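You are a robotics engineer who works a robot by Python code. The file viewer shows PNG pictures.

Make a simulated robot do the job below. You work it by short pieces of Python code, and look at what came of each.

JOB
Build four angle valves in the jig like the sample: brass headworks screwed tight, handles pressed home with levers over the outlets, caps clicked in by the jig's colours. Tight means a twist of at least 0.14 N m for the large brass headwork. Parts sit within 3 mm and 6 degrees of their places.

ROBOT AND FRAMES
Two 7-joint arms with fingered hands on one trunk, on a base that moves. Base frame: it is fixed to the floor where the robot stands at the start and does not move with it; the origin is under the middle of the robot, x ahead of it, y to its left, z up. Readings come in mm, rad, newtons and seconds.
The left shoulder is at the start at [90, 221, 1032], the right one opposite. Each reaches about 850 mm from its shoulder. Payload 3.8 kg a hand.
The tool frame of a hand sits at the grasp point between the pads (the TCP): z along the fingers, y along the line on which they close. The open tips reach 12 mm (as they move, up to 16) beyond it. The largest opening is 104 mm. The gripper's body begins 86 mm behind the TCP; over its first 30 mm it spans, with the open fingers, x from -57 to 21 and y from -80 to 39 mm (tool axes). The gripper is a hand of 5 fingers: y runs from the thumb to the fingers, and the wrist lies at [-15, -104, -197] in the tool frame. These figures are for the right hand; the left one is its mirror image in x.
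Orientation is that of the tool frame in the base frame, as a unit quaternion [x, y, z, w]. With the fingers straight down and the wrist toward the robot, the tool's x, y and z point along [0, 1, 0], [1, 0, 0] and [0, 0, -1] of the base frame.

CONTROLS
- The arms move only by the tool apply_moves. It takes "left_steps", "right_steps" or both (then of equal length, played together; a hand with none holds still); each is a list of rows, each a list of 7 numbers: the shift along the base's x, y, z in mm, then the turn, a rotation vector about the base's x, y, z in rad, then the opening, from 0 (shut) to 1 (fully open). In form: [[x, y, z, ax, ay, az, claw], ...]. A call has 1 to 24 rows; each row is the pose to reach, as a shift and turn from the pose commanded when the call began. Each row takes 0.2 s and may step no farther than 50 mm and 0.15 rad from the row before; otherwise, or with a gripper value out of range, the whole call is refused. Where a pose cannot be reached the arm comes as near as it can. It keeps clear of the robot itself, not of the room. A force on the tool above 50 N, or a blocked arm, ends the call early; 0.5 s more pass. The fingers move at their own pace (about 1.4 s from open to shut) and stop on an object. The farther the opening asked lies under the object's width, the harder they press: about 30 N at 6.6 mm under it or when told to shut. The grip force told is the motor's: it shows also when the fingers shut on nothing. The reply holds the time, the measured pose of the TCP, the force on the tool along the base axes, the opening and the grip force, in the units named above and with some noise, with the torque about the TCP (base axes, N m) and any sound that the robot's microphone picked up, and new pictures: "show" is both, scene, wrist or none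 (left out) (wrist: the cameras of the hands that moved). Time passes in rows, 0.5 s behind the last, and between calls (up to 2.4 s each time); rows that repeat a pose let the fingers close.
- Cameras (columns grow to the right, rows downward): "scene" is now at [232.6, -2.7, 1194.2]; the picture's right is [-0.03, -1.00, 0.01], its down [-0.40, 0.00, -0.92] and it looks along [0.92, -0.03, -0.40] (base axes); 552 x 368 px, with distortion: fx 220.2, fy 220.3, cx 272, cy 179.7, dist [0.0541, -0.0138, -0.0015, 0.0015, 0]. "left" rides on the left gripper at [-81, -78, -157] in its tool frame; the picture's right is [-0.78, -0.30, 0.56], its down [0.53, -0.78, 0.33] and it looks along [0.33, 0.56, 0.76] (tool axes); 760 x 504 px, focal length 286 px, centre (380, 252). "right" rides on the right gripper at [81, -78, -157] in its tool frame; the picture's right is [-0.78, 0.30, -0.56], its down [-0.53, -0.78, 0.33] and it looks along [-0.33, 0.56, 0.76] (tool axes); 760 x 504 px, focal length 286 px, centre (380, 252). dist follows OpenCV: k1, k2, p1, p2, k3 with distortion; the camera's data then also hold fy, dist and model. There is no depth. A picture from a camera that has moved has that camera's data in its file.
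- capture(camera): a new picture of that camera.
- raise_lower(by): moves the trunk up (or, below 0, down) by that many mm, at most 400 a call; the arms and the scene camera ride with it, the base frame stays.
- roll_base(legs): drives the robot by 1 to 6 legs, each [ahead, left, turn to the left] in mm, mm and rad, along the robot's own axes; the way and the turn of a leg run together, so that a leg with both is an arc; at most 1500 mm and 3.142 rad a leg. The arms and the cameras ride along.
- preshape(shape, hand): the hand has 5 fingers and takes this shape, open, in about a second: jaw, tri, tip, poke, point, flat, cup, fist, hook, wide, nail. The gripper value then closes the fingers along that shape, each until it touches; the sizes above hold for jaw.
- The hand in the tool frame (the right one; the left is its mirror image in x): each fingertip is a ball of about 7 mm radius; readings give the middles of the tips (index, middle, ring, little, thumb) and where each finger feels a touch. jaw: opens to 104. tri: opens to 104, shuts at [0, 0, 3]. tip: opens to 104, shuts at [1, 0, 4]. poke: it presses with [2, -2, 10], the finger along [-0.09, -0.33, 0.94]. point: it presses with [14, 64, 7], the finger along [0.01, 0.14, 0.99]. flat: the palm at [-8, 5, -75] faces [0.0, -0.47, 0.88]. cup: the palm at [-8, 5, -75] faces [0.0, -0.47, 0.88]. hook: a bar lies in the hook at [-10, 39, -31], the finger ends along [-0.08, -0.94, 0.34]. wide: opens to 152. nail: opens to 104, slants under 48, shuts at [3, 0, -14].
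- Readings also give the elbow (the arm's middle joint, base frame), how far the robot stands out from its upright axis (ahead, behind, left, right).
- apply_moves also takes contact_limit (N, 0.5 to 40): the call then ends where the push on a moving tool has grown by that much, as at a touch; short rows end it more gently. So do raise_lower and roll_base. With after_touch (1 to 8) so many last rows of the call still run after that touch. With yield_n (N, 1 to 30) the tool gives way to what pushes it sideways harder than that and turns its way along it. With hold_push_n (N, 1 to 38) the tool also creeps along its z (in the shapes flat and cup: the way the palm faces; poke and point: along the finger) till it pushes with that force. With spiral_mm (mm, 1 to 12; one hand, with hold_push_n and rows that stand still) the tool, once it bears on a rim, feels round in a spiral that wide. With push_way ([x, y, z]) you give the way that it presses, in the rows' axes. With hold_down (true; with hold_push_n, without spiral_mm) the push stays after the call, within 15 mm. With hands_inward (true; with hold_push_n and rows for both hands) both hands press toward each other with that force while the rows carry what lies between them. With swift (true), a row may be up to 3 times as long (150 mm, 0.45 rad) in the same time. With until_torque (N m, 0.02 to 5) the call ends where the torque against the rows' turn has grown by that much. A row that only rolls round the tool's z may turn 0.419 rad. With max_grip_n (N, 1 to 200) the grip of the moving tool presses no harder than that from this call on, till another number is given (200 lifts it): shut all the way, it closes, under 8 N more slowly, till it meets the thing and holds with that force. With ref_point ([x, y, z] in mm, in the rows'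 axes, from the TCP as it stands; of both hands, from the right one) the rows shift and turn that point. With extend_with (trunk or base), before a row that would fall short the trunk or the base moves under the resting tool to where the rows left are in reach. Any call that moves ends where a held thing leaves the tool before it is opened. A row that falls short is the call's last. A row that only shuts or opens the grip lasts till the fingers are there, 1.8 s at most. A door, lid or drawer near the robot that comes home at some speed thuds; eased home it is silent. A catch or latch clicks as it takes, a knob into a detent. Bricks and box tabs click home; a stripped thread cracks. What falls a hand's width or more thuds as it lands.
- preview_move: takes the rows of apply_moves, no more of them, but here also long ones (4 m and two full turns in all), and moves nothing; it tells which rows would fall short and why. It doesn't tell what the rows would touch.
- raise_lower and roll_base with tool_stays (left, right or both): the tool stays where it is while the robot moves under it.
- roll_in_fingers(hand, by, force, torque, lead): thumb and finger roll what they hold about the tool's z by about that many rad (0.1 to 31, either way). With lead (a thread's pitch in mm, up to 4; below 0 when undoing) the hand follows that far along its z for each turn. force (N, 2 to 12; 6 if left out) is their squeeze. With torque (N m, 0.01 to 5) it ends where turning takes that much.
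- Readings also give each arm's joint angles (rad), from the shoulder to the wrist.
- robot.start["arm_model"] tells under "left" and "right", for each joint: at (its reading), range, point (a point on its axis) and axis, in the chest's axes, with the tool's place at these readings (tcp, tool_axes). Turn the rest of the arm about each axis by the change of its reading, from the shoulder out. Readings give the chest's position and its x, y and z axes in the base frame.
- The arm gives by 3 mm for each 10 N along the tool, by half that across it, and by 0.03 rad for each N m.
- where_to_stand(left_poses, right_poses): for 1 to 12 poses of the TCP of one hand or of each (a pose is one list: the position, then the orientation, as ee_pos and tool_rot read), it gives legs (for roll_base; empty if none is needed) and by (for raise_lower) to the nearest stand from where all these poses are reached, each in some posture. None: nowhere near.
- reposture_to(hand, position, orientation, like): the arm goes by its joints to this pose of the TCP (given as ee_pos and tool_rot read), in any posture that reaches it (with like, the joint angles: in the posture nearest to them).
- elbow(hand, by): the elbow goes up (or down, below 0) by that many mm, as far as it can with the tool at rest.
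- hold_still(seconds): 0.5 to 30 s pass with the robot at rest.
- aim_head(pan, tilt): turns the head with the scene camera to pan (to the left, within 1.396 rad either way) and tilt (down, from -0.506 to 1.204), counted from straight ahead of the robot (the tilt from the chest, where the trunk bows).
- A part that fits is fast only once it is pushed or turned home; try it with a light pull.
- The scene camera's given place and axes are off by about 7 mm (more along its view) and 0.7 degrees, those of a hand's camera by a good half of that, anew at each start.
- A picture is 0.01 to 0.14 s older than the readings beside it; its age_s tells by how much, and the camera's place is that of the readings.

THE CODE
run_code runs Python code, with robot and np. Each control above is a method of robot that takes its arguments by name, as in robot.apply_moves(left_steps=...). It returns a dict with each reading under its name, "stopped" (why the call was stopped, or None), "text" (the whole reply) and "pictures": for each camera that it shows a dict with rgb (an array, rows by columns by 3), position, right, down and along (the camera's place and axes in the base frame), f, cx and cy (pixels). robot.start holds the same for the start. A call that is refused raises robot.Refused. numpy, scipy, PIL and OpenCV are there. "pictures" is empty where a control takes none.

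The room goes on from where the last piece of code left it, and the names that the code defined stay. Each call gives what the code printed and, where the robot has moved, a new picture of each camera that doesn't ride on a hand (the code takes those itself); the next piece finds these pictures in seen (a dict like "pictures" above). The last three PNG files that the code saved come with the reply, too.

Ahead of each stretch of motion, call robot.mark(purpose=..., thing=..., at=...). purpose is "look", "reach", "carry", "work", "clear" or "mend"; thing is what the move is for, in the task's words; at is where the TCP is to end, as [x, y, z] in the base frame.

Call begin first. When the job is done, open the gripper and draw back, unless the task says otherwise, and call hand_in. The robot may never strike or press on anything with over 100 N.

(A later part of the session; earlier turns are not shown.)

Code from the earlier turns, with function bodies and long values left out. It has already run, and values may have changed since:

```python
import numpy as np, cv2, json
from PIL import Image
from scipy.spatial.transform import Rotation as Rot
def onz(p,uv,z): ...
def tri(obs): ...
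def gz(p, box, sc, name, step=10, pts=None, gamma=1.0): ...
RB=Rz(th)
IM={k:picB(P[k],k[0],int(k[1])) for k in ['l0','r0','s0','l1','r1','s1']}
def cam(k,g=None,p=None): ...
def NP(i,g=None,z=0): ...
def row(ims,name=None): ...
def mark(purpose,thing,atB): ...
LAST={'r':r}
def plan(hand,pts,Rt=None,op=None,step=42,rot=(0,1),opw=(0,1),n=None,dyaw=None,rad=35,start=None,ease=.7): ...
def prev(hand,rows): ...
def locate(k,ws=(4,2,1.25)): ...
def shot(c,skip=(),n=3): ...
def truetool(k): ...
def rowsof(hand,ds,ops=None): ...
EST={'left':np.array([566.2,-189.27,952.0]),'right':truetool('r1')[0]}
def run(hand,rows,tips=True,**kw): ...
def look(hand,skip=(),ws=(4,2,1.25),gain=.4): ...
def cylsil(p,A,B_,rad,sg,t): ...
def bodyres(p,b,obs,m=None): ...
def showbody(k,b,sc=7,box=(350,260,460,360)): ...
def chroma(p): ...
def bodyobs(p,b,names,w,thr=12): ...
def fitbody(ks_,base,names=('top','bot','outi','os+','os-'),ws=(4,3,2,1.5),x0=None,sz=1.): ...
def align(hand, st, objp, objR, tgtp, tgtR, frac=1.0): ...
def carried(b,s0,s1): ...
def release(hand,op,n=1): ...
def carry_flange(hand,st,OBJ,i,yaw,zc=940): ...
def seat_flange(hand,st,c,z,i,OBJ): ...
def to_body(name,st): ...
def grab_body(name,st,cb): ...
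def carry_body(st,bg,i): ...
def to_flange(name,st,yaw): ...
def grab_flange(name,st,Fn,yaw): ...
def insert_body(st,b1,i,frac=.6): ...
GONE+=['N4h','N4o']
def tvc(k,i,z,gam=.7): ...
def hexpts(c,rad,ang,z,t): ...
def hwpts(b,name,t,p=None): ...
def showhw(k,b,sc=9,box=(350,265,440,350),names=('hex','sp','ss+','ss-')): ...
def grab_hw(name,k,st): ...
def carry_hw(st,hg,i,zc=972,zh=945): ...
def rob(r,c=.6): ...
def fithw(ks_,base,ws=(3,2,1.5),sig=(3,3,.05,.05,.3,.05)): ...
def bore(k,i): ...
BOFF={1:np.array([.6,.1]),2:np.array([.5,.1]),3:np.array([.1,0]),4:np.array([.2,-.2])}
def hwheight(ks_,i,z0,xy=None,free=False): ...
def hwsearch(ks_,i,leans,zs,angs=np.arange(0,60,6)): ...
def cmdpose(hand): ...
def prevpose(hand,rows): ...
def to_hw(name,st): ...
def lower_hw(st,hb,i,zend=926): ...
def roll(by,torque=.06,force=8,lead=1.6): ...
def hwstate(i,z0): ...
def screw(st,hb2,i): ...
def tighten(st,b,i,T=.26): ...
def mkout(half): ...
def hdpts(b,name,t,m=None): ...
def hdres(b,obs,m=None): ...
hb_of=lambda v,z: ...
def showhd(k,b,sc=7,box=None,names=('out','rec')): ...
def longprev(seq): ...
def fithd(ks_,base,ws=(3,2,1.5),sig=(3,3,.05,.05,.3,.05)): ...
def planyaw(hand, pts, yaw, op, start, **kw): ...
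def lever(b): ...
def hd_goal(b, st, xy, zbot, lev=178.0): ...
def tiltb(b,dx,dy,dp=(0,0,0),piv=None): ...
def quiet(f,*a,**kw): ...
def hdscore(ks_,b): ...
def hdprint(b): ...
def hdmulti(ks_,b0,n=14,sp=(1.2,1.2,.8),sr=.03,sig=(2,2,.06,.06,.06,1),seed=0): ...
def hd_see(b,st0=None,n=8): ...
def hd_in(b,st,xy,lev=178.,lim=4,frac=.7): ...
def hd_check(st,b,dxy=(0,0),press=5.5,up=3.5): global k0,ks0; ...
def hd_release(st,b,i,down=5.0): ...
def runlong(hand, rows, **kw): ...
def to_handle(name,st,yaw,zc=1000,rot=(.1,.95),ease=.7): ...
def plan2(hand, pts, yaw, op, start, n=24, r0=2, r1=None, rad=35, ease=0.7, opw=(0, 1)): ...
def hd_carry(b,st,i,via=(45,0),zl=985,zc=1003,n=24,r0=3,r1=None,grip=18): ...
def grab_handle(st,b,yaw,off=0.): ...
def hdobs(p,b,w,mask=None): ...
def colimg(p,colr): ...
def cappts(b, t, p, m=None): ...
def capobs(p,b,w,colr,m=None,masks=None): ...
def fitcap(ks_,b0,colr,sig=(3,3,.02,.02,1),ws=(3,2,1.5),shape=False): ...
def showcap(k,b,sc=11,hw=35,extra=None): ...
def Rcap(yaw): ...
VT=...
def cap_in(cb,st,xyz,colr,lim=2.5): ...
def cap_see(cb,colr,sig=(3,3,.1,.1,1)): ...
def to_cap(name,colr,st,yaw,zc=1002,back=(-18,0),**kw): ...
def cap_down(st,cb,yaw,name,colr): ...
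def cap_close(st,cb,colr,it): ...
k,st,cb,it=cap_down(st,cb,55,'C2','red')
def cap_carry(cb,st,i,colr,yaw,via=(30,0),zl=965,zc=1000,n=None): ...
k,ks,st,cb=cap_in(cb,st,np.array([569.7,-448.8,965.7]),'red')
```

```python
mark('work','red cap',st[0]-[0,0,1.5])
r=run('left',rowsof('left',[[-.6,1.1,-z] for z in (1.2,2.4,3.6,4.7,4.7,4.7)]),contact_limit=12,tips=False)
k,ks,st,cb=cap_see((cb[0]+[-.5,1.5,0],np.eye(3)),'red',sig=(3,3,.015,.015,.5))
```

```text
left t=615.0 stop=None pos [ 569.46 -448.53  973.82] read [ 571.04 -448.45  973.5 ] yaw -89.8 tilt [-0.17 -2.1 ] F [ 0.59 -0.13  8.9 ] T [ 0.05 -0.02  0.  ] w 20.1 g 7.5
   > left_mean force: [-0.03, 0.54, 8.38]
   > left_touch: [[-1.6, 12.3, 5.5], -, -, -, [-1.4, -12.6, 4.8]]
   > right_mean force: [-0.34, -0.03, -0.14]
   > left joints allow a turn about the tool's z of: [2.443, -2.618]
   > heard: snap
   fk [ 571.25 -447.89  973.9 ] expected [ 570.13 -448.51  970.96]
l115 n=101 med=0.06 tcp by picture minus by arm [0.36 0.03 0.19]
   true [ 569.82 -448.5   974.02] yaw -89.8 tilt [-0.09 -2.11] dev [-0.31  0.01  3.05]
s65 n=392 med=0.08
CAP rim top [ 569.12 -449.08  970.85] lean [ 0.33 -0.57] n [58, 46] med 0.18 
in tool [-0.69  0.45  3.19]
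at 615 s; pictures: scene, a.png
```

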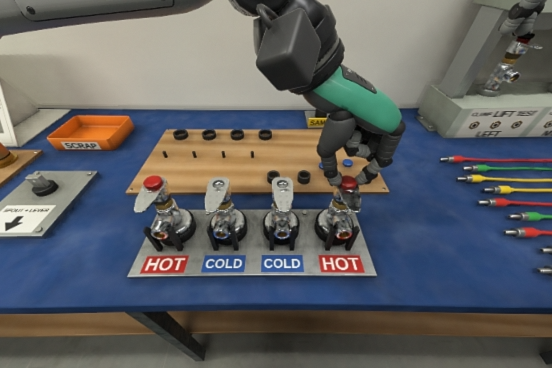

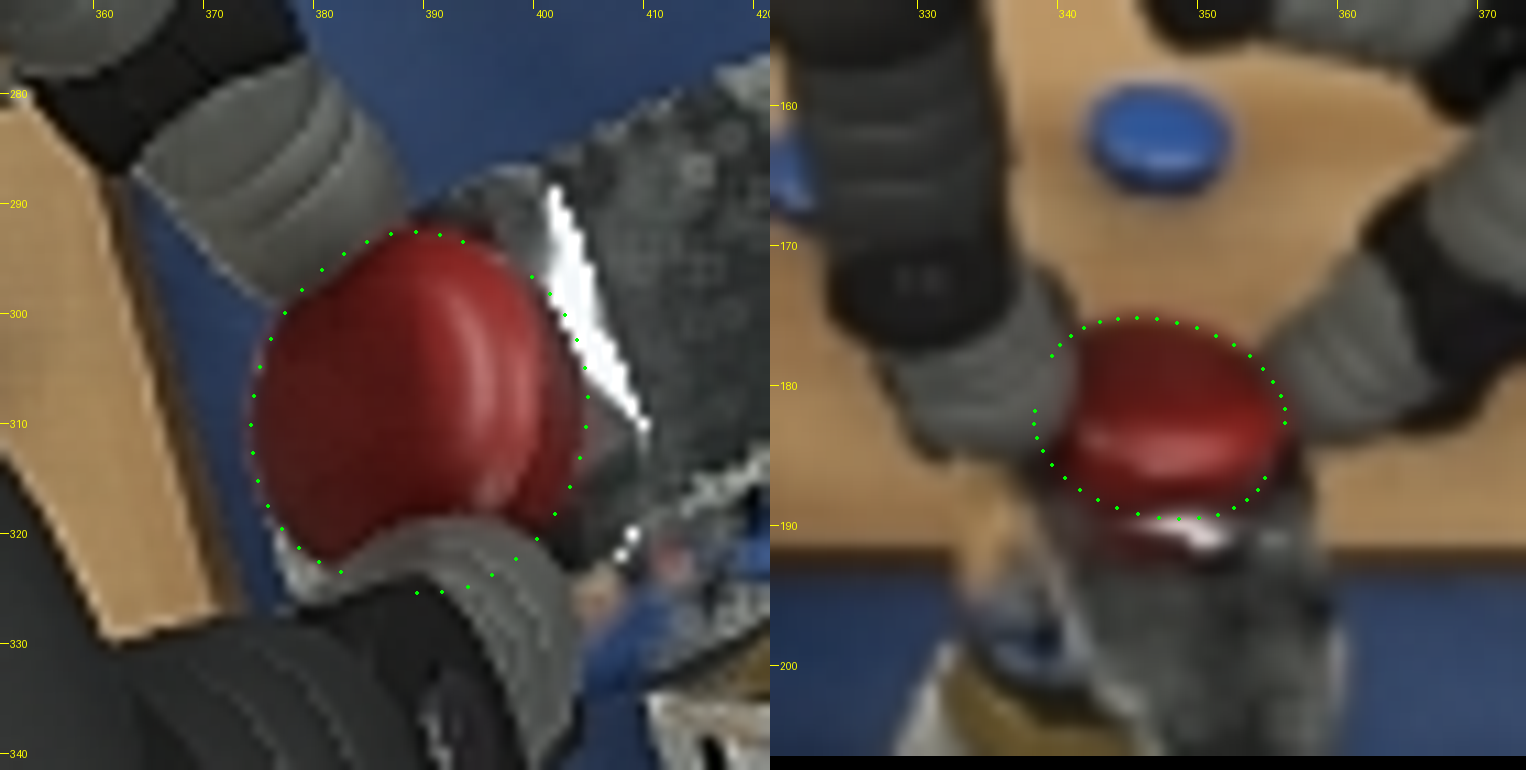

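```python
def cap_pull(st,cb,colr,i):
    EST['left']=np.r_[st[0][:2],st[0][2]-3.1]
    mark('work',colr+' cap',st[0]+[0,0,2])
    r=run('left',rowsof('left',[[0,0,z] for z in (2.5,4.5,5.8,5.8,5.8,5.8)]),tips=False)
    k,ks,s,c2=cap_see(cb,colr,sig=(3,3,.015,.015,.5)); F=r['left_mean force'][2] if 'left_mean force' in r else float(r['text'].split('left_mean force: [')[1].split(']')[0].split(',')[2])
    print('pull',F)
    if F<-.7:
        d=(NP(i)[:2]+BOFF[i]*.5-c2[0][:2])*.6
        mark('clear',colr+' cap',s[0]-[0,0,1.3])
        run('left',rowsof('left',[[*d,-1.5]]*3,[0,.33,.33]),tips=False)
        k,ks,s,c2=cap_see(c2,colr,sig=(3,3,.015,.015,.5))
    return k,ks,s,c2
k,ks,st,cb=cap_pull(st,cb,'red',4)
```

```text
left t=616.3 stop=None pos [ 571.68 -450.34  976.27] read [ 570.95 -449.49  974.5 ] yaw -89.8 tilt [-0.28 -1.9 ] F [-0.61  0.89 -1.8 ] T [0.   0.   0.02] w 19.6 g 7.3
   > left_mean force: [-0.3, 0.38, -0.87]
   > left_touch: [[-1.2, 11.3, 5.0], -, -, -, [-0.7, -11.4, 4.6]]
   > right_mean force: [-0.24, 0.05, 0.13]
   > left joints allow a turn about the tool's z of: [2.094, -2.443]
   fk [ 571.77 -447.64  975.79] expected [ 569.82 -448.5   976.72]
l116 n=100 med=0.06 tcp by picture minus by arm [-1.32  1.32 -0.94]
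   true [ 570.36 -449.02  975.33] yaw -89.8 tilt [-0.24 -1.87] dev [ 0.54 -0.52 -1.39]
s66 n=392 med=0.10
CAP rim top [ 569.69 -449.93  970.49] lean [-0.11 -1.  ] n [58, 52] med 0.29 
in tool [-0.65  0.75  4.87]
pull -0.87
left t=618.2 stop=None pos [ 568.61 -449.49  972.64] read [ 570.45 -448.86  973.1 ] yaw -89.8 tilt [-0.34 -1.87] F [-0.46  0.19 -0.2 ] T [ 0.01 -0.02  0.01] w 36.7 g 0.1
   > left_mean force: [0.1, -0.12, -0.24]
   > right_mean force: [-0.01, -0.06, -0.1]
   > left joints allow a turn about the tool's z of: [2.094, -2.443]
   fk [ 570.44 -448.08  973.94] expected [ 569.92 -448.53  974.66]
l117 n=100 med=0.06 tcp by picture minus by arm [1.07 0.45 1.37]
   true [ 569.68 -449.04  974.01] yaw -89.8 tilt [-0.25 -1.96] dev [-0.25 -0.51 -0.65]
s67 n=378 med=0.10
CAP rim top [ 569.5  -449.26  970.62] lean [-0.23 -0.72] n [67, 61] med 0.21 
in tool [-0.16  0.1   3.4 ]
at 618 s; pictures: scene, a.png
```

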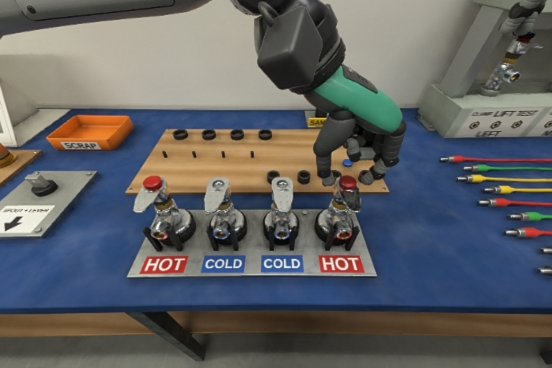

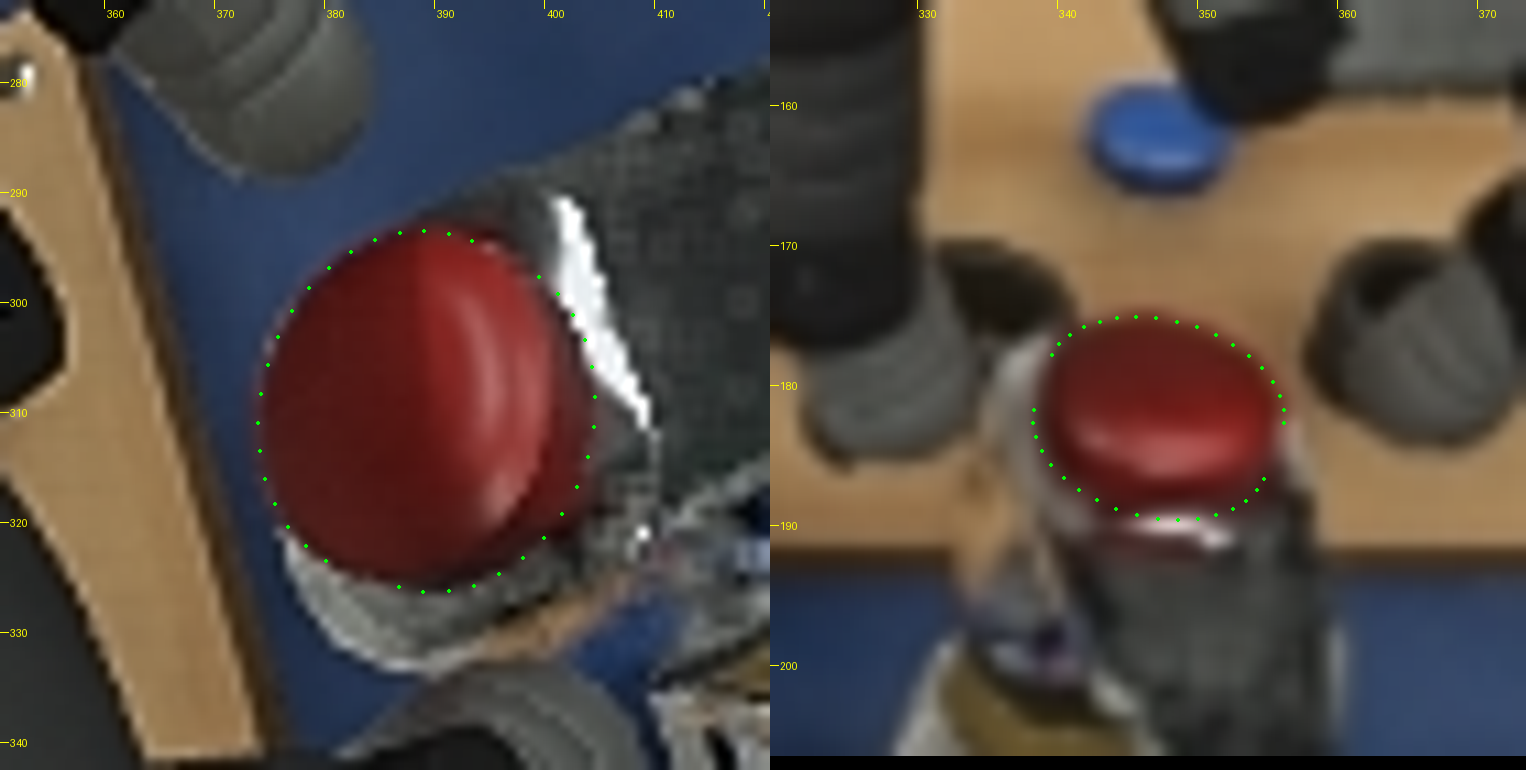

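```python
k,ks,st,cb=to_cap('C4','blue',st,-90,back=(-16,6))
```

```text
[[ 570. -449.  987.    0.]
 [ 584. -454.  998.    0.]
 [ 610. -465.  995.   -0.]
 [ 639. -476.  989.   -0.]
 [ 670. -489.  984.   -0.]]
preview: 11 every row is in reach
left fingertips at the last pose, as now bent (base frame): [[882.0, -225.0, 867.0], [880.0, -194.0, 918.0], [893.0, -184.0, 926.0], [903.0, -180.0, 932.0], [864.0, -179.0, 867.0]]
left t=620.8 stop=None pos [ 734.66 -514.32  893.05] read [ 737.16 -514.05  891.9 ] yaw -90.1 tilt [-0.05 -1.73] F [-0.06 -0.95  0.5 ] T [ 0.01 -0.02  0.  ] w 36.7 g 0.1
   > left joints allow a turn about the tool's z of: [0.175, -2.094]
   fk [ 736.45 -511.97  892.09] expected [ 733.47 -513.95  892.  ]
l118 n=70 med=0.11 tcp by picture minus by arm [ 0.95  1.17 -0.02]
   true [ 735.61 -513.15  893.03] yaw -90.2 tilt [-0.32 -1.26] dev [2.13 0.8  1.03]
s68 n=414 med=0.09
CAP rim top [ 733.86 -514.4   867.8 ] lean [ 0. -0.] n [69] med 0.07
at 621 s; pictures: scene, a.png, b.png
```

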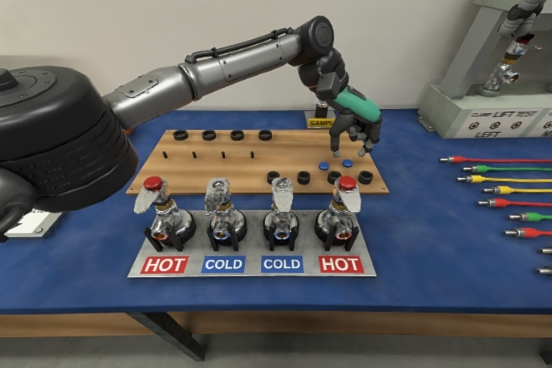

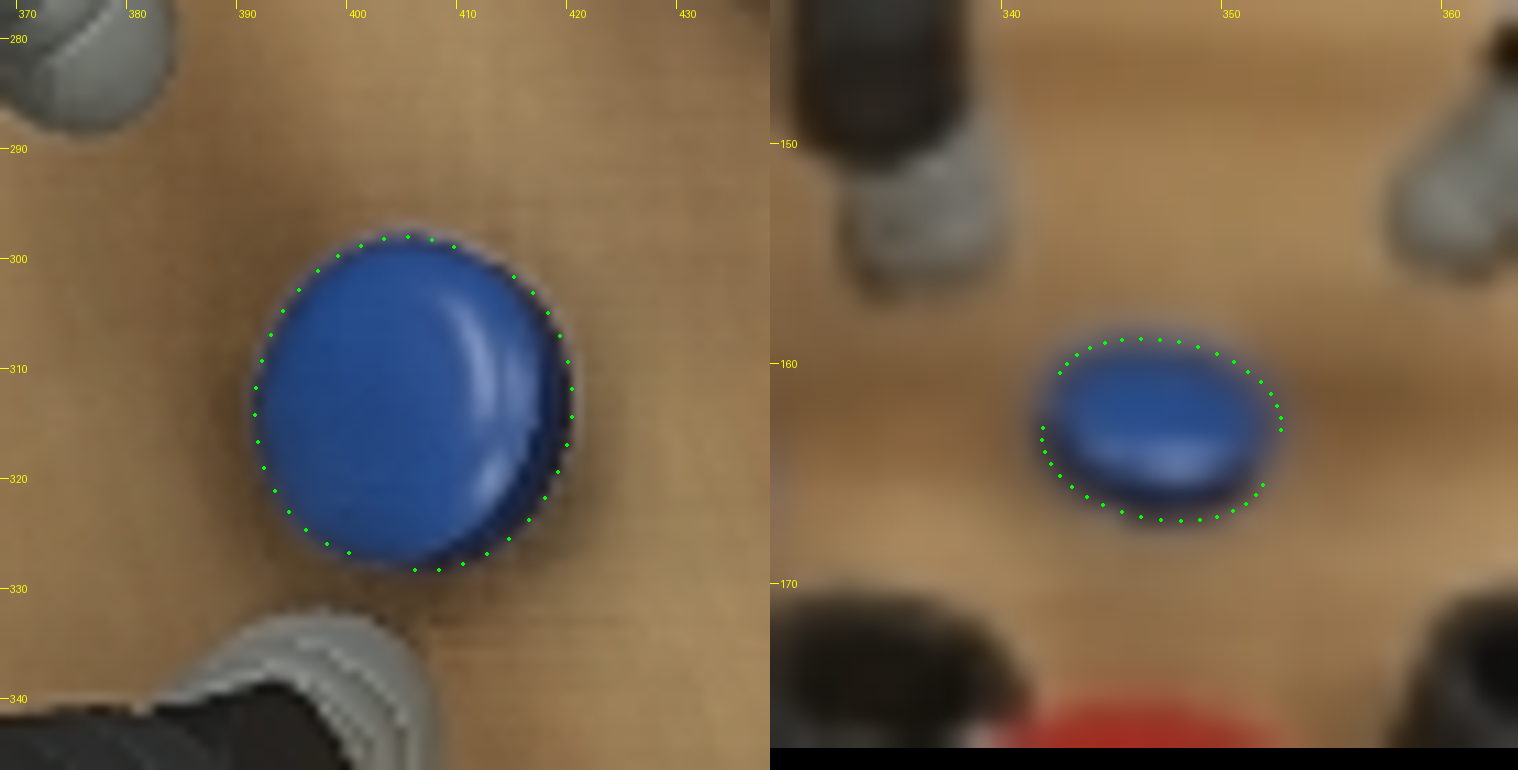

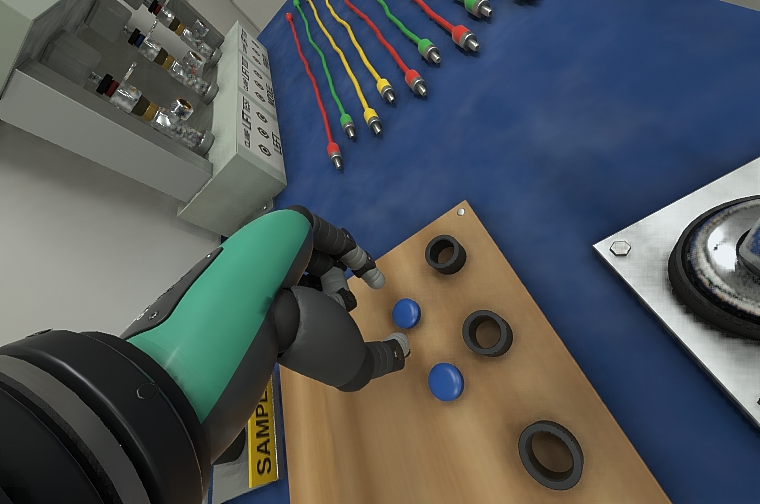

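```python
el=RB.T@np.array(LAST['r']['left_elbow']); print('elbow',el,LAST['r']['left_joint angles'])
assert el[2]>1040 or el[0]<470
k,st,cb,it=cap_down(st,cb,-90,'C4','blue')
if abs(it[0])<2.2 and abs(it[1])<3.5 and 2.3<it[2]<4.3 and LAST['r']['stopped']: k,st,cb=cap_close(st,cb,'blue',it)
else: showcap(k,cb).save('a.png')
```

```text
elbow [ 523.52 -166.91 1066.3 ] [1.913, -0.037, -1.553, 0.845, 2.066, -1.115, -0.77]
left t=622.7 stop=stopped in row 6 (left hand): the force on the tool changed by as much as was asked; the commanded pose now lies on the row's line, as far along as the tool got pos [ 732.6  -515.95  871.36] read [ 733.09 -517.48  870.8 ] yaw -90.2 tilt [ 0.31 -2.13] F [-0.07 -0.19  1.  ] T [ 0.01  0.02 -0.01] w 36.7 g 0.0
   > left joints allow a turn about the tool's z of: [0.349, -2.094]
   > stopped in row 6 (left hand): the force on the tool changed by as much as was asked; the commanded pose now lies on the row's line, as far along as the tool got
   fk [ 733.53 -514.88  870.56] expected [ 733.14 -515.29  871.02]
l119 n=62 med=0.09 tcp by picture minus by arm [ 0.44  0.27 -0.09]
   true [ 733.04 -515.68  871.27] yaw -90.1 tilt [ 0.2  -1.79] dev [-0.1  -0.38  0.24]
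CAP rim top [ 733.9  -514.35  867.8 ] lean [ 0.01 -0.  ] n [69] med 0.17 
in tool [ 0.84 -1.44  3.43]
left t=625.0 stop=None pos [ 732.5  -515.9   871.64] read [ 733.09 -517.48  871.  ] yaw -90.2 tilt [ 0.33 -2.17] F [ 0.13 -0.48  0.4 ] T [-0.01 -0.03 -0.01] w 20.4 g 7.8
   tips [[0.0, 13.6, 3.3], [9.0, -3.0, -56.4], [25.4, -7.0, -64.0], [36.4, -7.2, -69.8], [0.1, -17.1, 1.4]] q [1.874, -0.021, -1.559, 0.888, 2.035, -1.068, -0.764]
   > left_mean force: [0.05, -0.03, 0.25]
   > left_touch: [[-1.6, 9.5, 5.2], -, -, -, [0.5, -11.3, 4.2]]
   > right_mean force: [0.21, 0.21, -0.02]
   > left joints allow a turn about the tool's z of: [0.349, -2.094]
   fk [ 733.53 -514.85  870.76] expected [ 733.1  -515.45  871.12]
l120 n=63 med=0.11 tcp by picture minus by arm [0.35 0.28 0.1 ]
   true [ 732.85 -515.61  871.75] yaw -90.2 tilt [ 0.27 -1.85] dev [-0.26 -0.17  0.63]
s69 n=391 med=0.09
CAP rim top [ 734.15 -515.17  867.8 ] lean [ 0.94 -0.81] n [58] med 0.14 
in tool [ 1.28 -0.58  3.94]
tips [[ 732.82 -529.31  868.89]
 [ 733.   -498.57  869.8 ]]
at 625 s; pictures: scene, a.png
```

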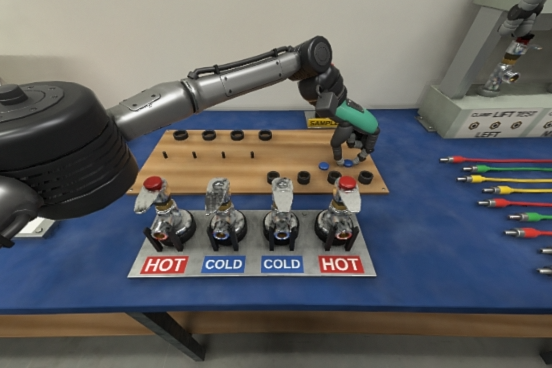

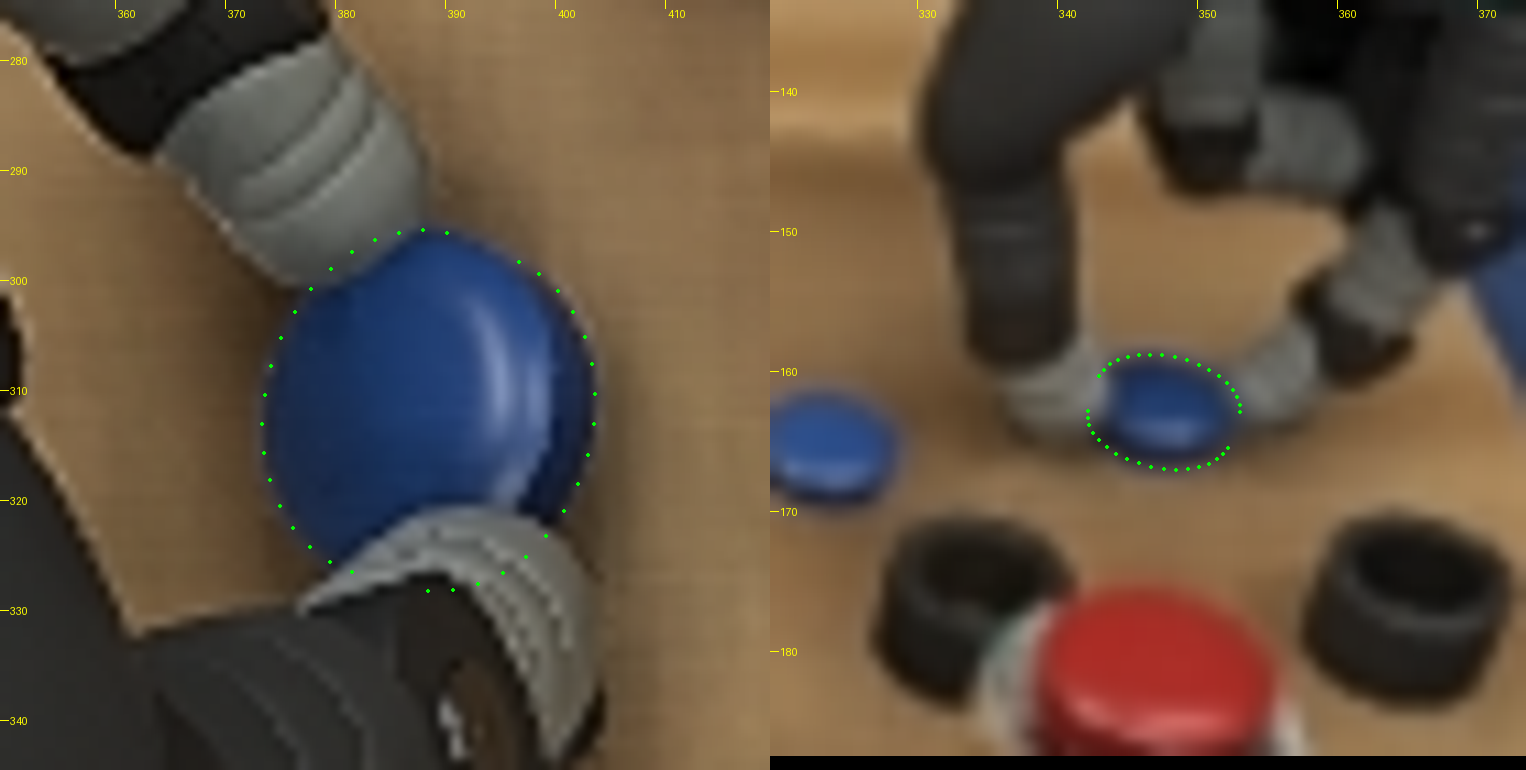

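```python
mark('carry','blue cap',st[0]+[0,0,8])
s0=st; k0=k
r=run('left',rowsof('left',[[0,0,4],[0,0,8]]))
k,st=look('left'); ks=shot('scene'); locate(ks)
c2=fitcap([k],carried(cb,s0,st),'blue',sig=(3,3,.02,.02,.05)); print('in tool',st[1].T@(c2[0]-st[0]))
row([gz(cam(k0),(355,278,425,348),11,None),gz(cam(k),(355,278,425,348),11,None)],'a.png')
```

```text
left t=625.9 stop=None pos [ 731.97 -517.16  879.03] read [ 734.17 -516.4   878.1 ] yaw -90.1 tilt [ 0.42 -2.21] F [-0.02 -0.32  0.7 ] T [-0.03 -0.04  0.01] w 20.4 g 8.1
   tips [[0.0, 13.6, 3.3], [9.9, -3.5, -59.3], [24.9, -3.8, -65.5], [37.5, -5.3, -70.8], [0.1, -17.1, 1.4]] q [1.883, -0.023, -1.55, 0.887, 2.035, -1.08, -0.759]
   > left_touch: [[-0.5, 9.8, 4.5], -, -, -, [0.9, -12.2, 3.7]]
   > left joints allow a turn about the tool's z of: [0.349, -2.094]
   fk [ 732.45 -515.75  877.75] expected [ 733.   -515.51  879.37]
l121 n=69 med=0.09 tcp by picture minus by arm [1.45 1.4  0.31]
   true [ 733.42 -515.76  879.34] yaw -90.1 tilt [ 0.28 -1.96] dev [ 0.42 -0.24 -0.03]
s70 n=405 med=0.10
CAP rim top [ 734.64 -515.2   875.39] lean [ 1.31 -2.24] n [60] med 0.10 
in tool [ 1.2  -0.7   3.94]
at 626 s; pictures: scene, a.png
```

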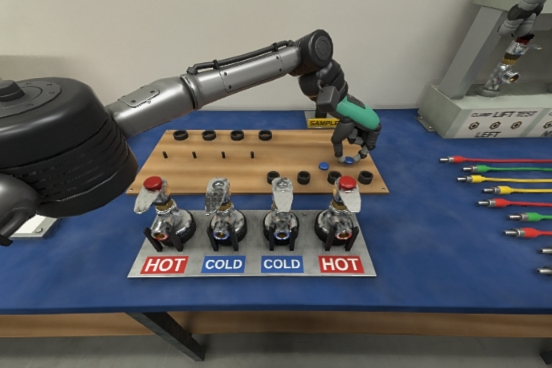

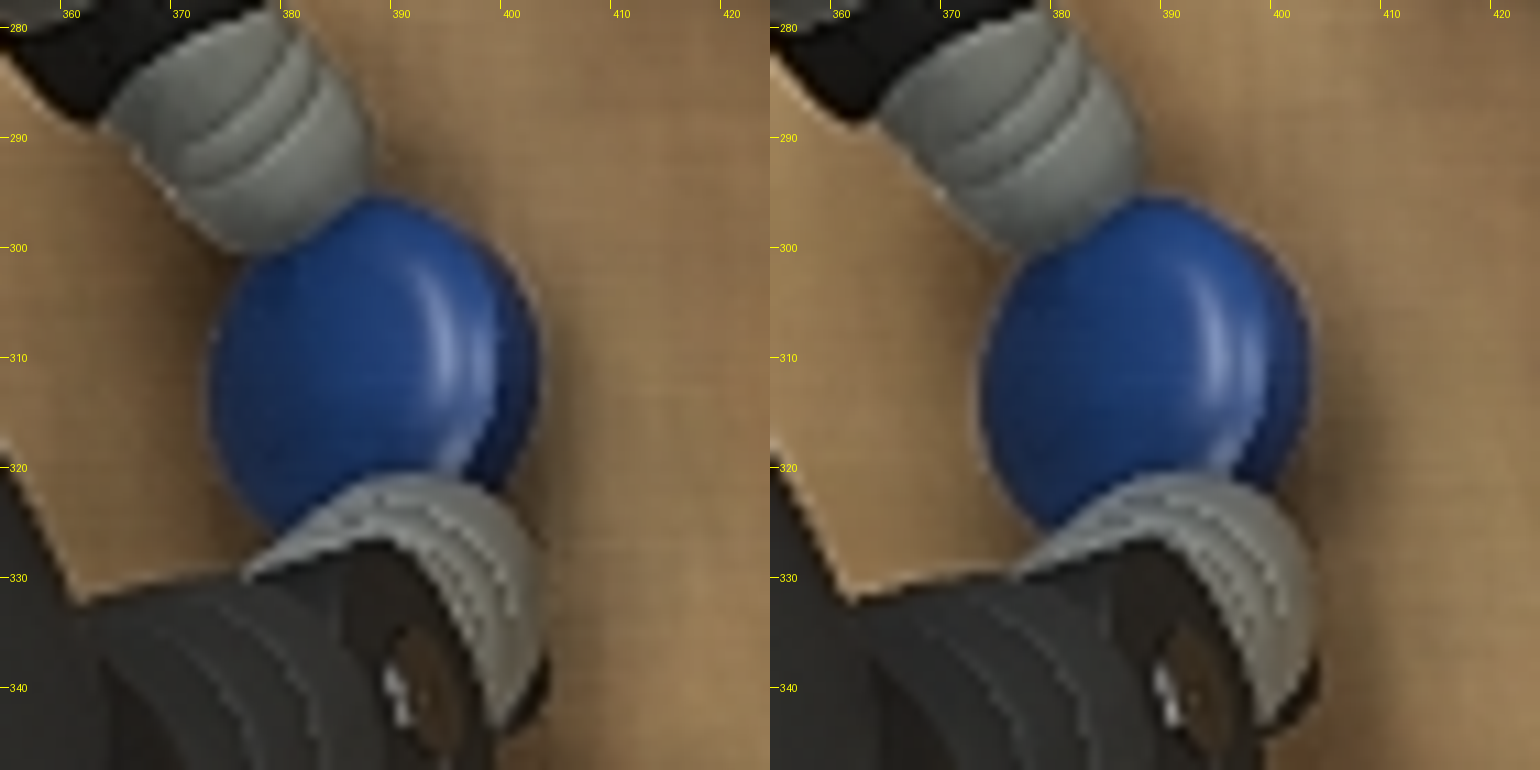

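```python
cb=(c2[0],np.eye(3))
k,ks,st,cb,v=cap_carry(cb,st,3,'blue',-90,via=(28,-22))
```

```text
[[ 672. -457.  981.    0.]
 [ 646. -432.  987.    0.]
 [ 621. -409.  994.    0.]
 [ 598. -388.  996.    0.]
 [ 580. -373.  990.    0.]
 [ 568. -364.  983.    0.]]
preview: 12 every row is in reach
left fingertips at the last pose, as now bent (base frame): [[668.0, -138.0, 981.0], [669.0, -118.0, 1042.0], [684.0, -110.0, 1049.0], [694.0, -105.0, 1054.0], [656.0, -110.0, 981.0]]
left t=628.6 stop=stopped in row 12 (left hand): the held thing left the tool; the commanded pose is now the measured one pos [ 594.14 -383.63  994.06] read [ 595.59 -384.17  994.  ] yaw -89.9 tilt [ 0.65 -1.94] F [-0.61  0.35 -0.6 ] T [0.02 0.   0.01] w 7.8 g 0.0
   > left joints allow a turn about the tool's z of: [2.443, -3.491]
   > heard: thud
   > stopped in row 12 (left hand): the held thing left the tool; the commanded pose is now the measured one
   fk [ 595.79 -382.55  994.22] expected [ 594.23 -384.75  994.56]
l122 n=162 med=0.09 tcp by picture minus by arm [ 0.23 -0.15 -1.29]
   true [ 594.37 -383.78  992.78] yaw -89.9 tilt [ 0.67 -2.08] dev [ 0.14  0.97 -1.79]
s71 n=404 med=0.09
Traceback (most recent call last):
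  File "code142", line 3, in <module>
    k,ks,st,cb,v=cap_carry(cb,st,3,'blue',-90,via=(28,-22))
                 ~~~~~~~~~^^^^^^^^^^^^^^^^^^^^^^^^^^^^^^^^^
  File "code135", line 11, in cap_carry
    c2=fitcap([k,ks],carried(cb,st,s),colr,sig=(3,3,.05,.05,.5)); print('in tool',s[1].T@(c2[0]-s[0]),'stem',c2[0]-8.8*c2[1][:,2])
  File "code124", line 26, in fitcap
    o=least_squares(lambda x:np.r_[rob(np.concatenate([((proj(p,cappts(B(x),t,p,M(x))[0])-uv)*nn).sum(1) for p,t,uv,nn in obs if len(t)])),x/sg*.5],x,x_scale=[1,1,.02,.02,1,1,1]); x=o.x
  File "code124", line 26, in <lambda>
    o=least_squares(lambda x:np.r_[rob(np.concatenate([((proj(p,cappts(B(x),t,p,M(x))[0])-uv)*nn).sum(1) for p,t,uv,nn in obs if len(t)])),x/sg*.5],x,x_scale=[1,1,.02,.02,1,1,1]); x=o.x
                                       ~~~~~~~~~~~~~~^^^^^^^^^^^^^^^^^^^^^^^^^^^^^^^^^^^^^^^^^^^^^^^^^^^^^^^^^^^^^^^^^^^^^^^^^^^^^^^^^^^^
ValueError: need at least one array to concatenate
at 629 s; pictures: scene
```

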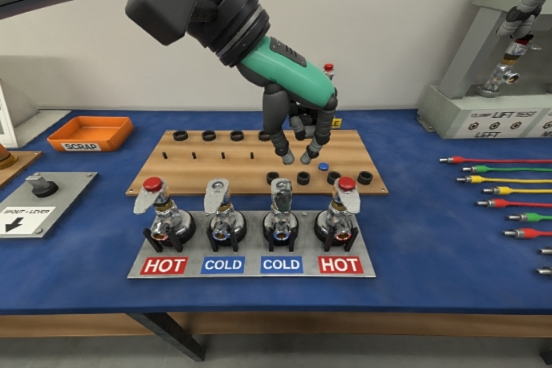

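```python
k='l122'; ks='s71'; kr=shot('right'); locate(kr); st=truetool(k)
Image.fromarray(IM[k]['rgb']).resize((1520,1008),Image.BICUBIC).save('a.png')
Image.fromarray(IM[kr]['rgb']).resize((1520,1008),Image.BICUBIC).save('b.png')
Image.fromarray(IM[ks]['rgb']).resize((1656,1104),Image.BICUBIC).save('c.png')
```

```text
r8 n=225 med=0.07 tcp by picture minus by arm [ 0.36 -0.08 -1.12]
at 629 s; pictures: a.png, b.png, c.png
```

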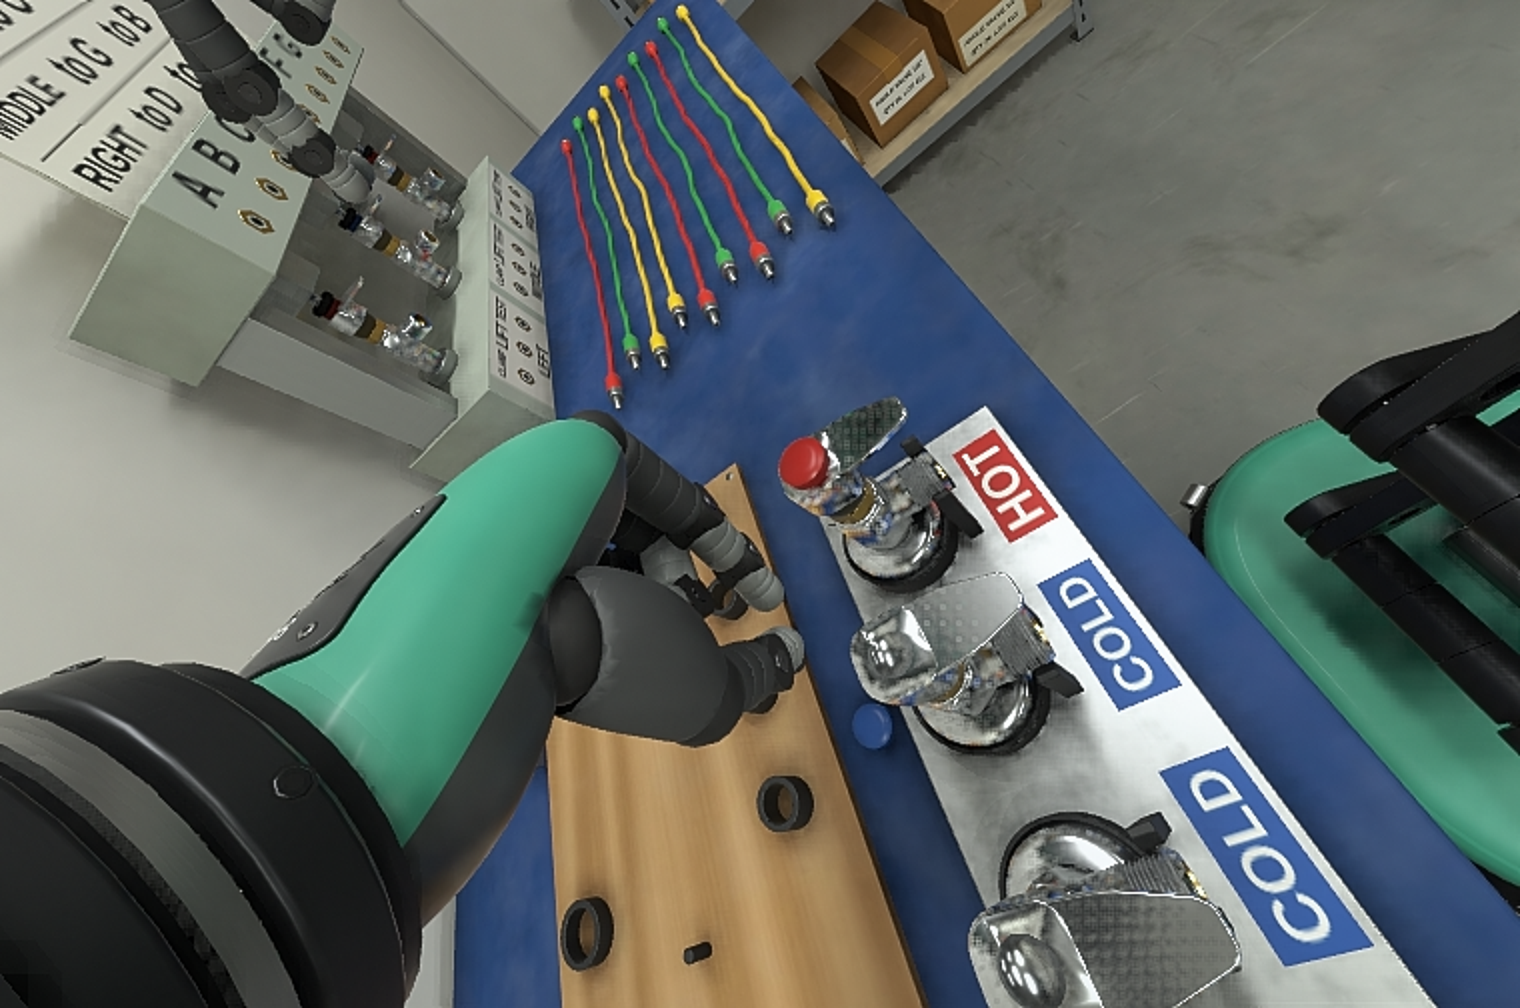

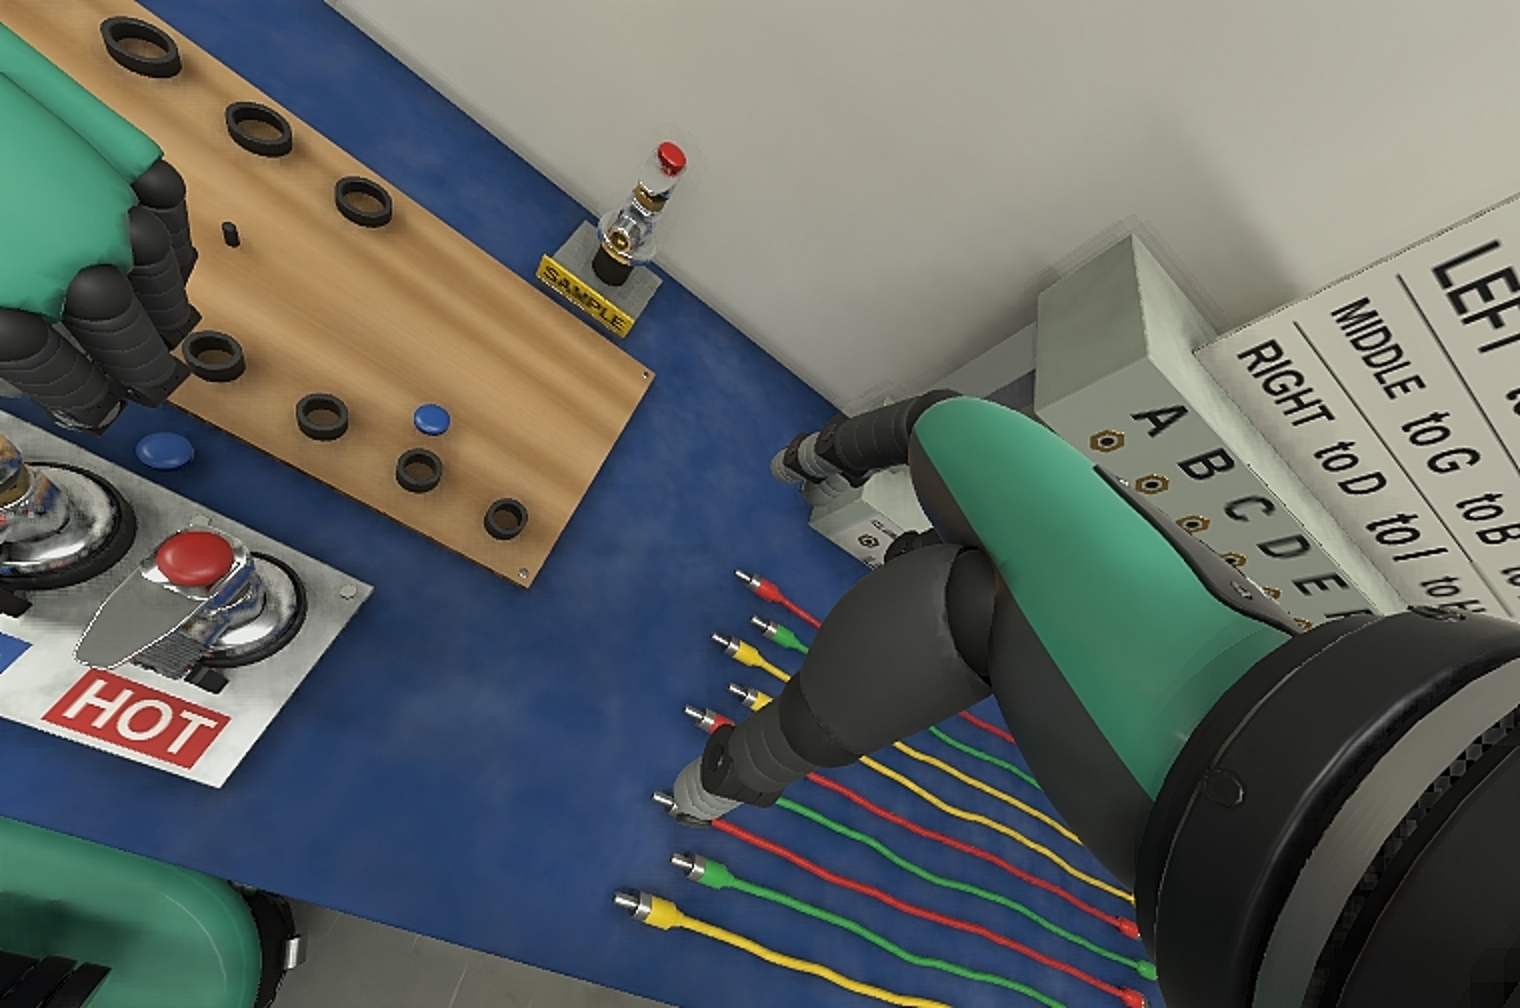

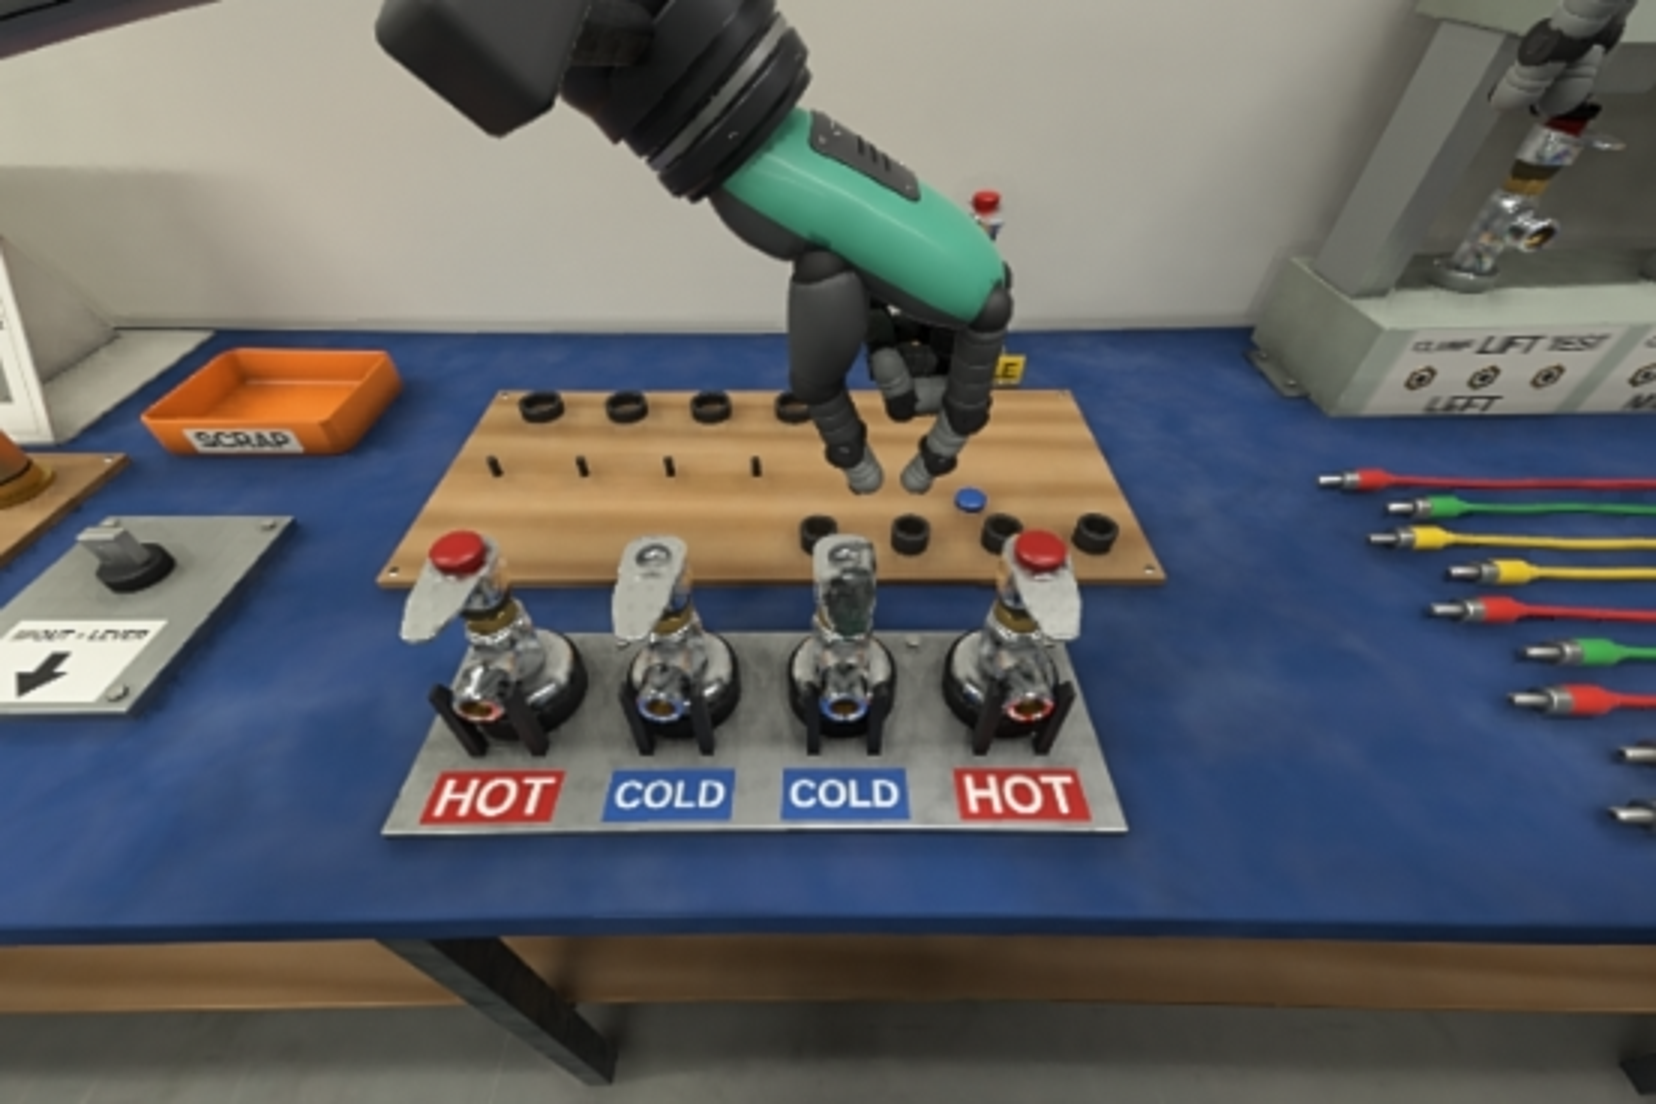

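```python
k,st=look('left'); kr=shot('right'); locate(kr)
X=tri([(cam(k),(435.5,362.5)),(cam(kr),(82,225))]) if 0 else None
print(onz(cam(k),np.array([435.5,362.5]),858),onz(cam(kr),np.array([82.,225.]),858))
row([gz(cam(k),(405,332,465,392),12,None,gamma=.7),gz(cam(kr),(52,195,112,255),12,None,gamma=.7)],'a.png')
```

```text
l123 n=162 med=0.08 tcp by picture minus by arm [ 0.23 -0.15 -1.29]
   true [ 594.37 -383.78  992.78] yaw -89.9 tilt [ 0.67 -2.08] dev [ 0.06  0.39 -0.72]
r9 n=225 med=0.07 tcp by picture minus by arm [ 0.36 -0.08 -1.11]
[ 629.33 -369.68  858.  ] [ 628.81 -368.89  858.  ]
at 629 s; pictures: a.png
```

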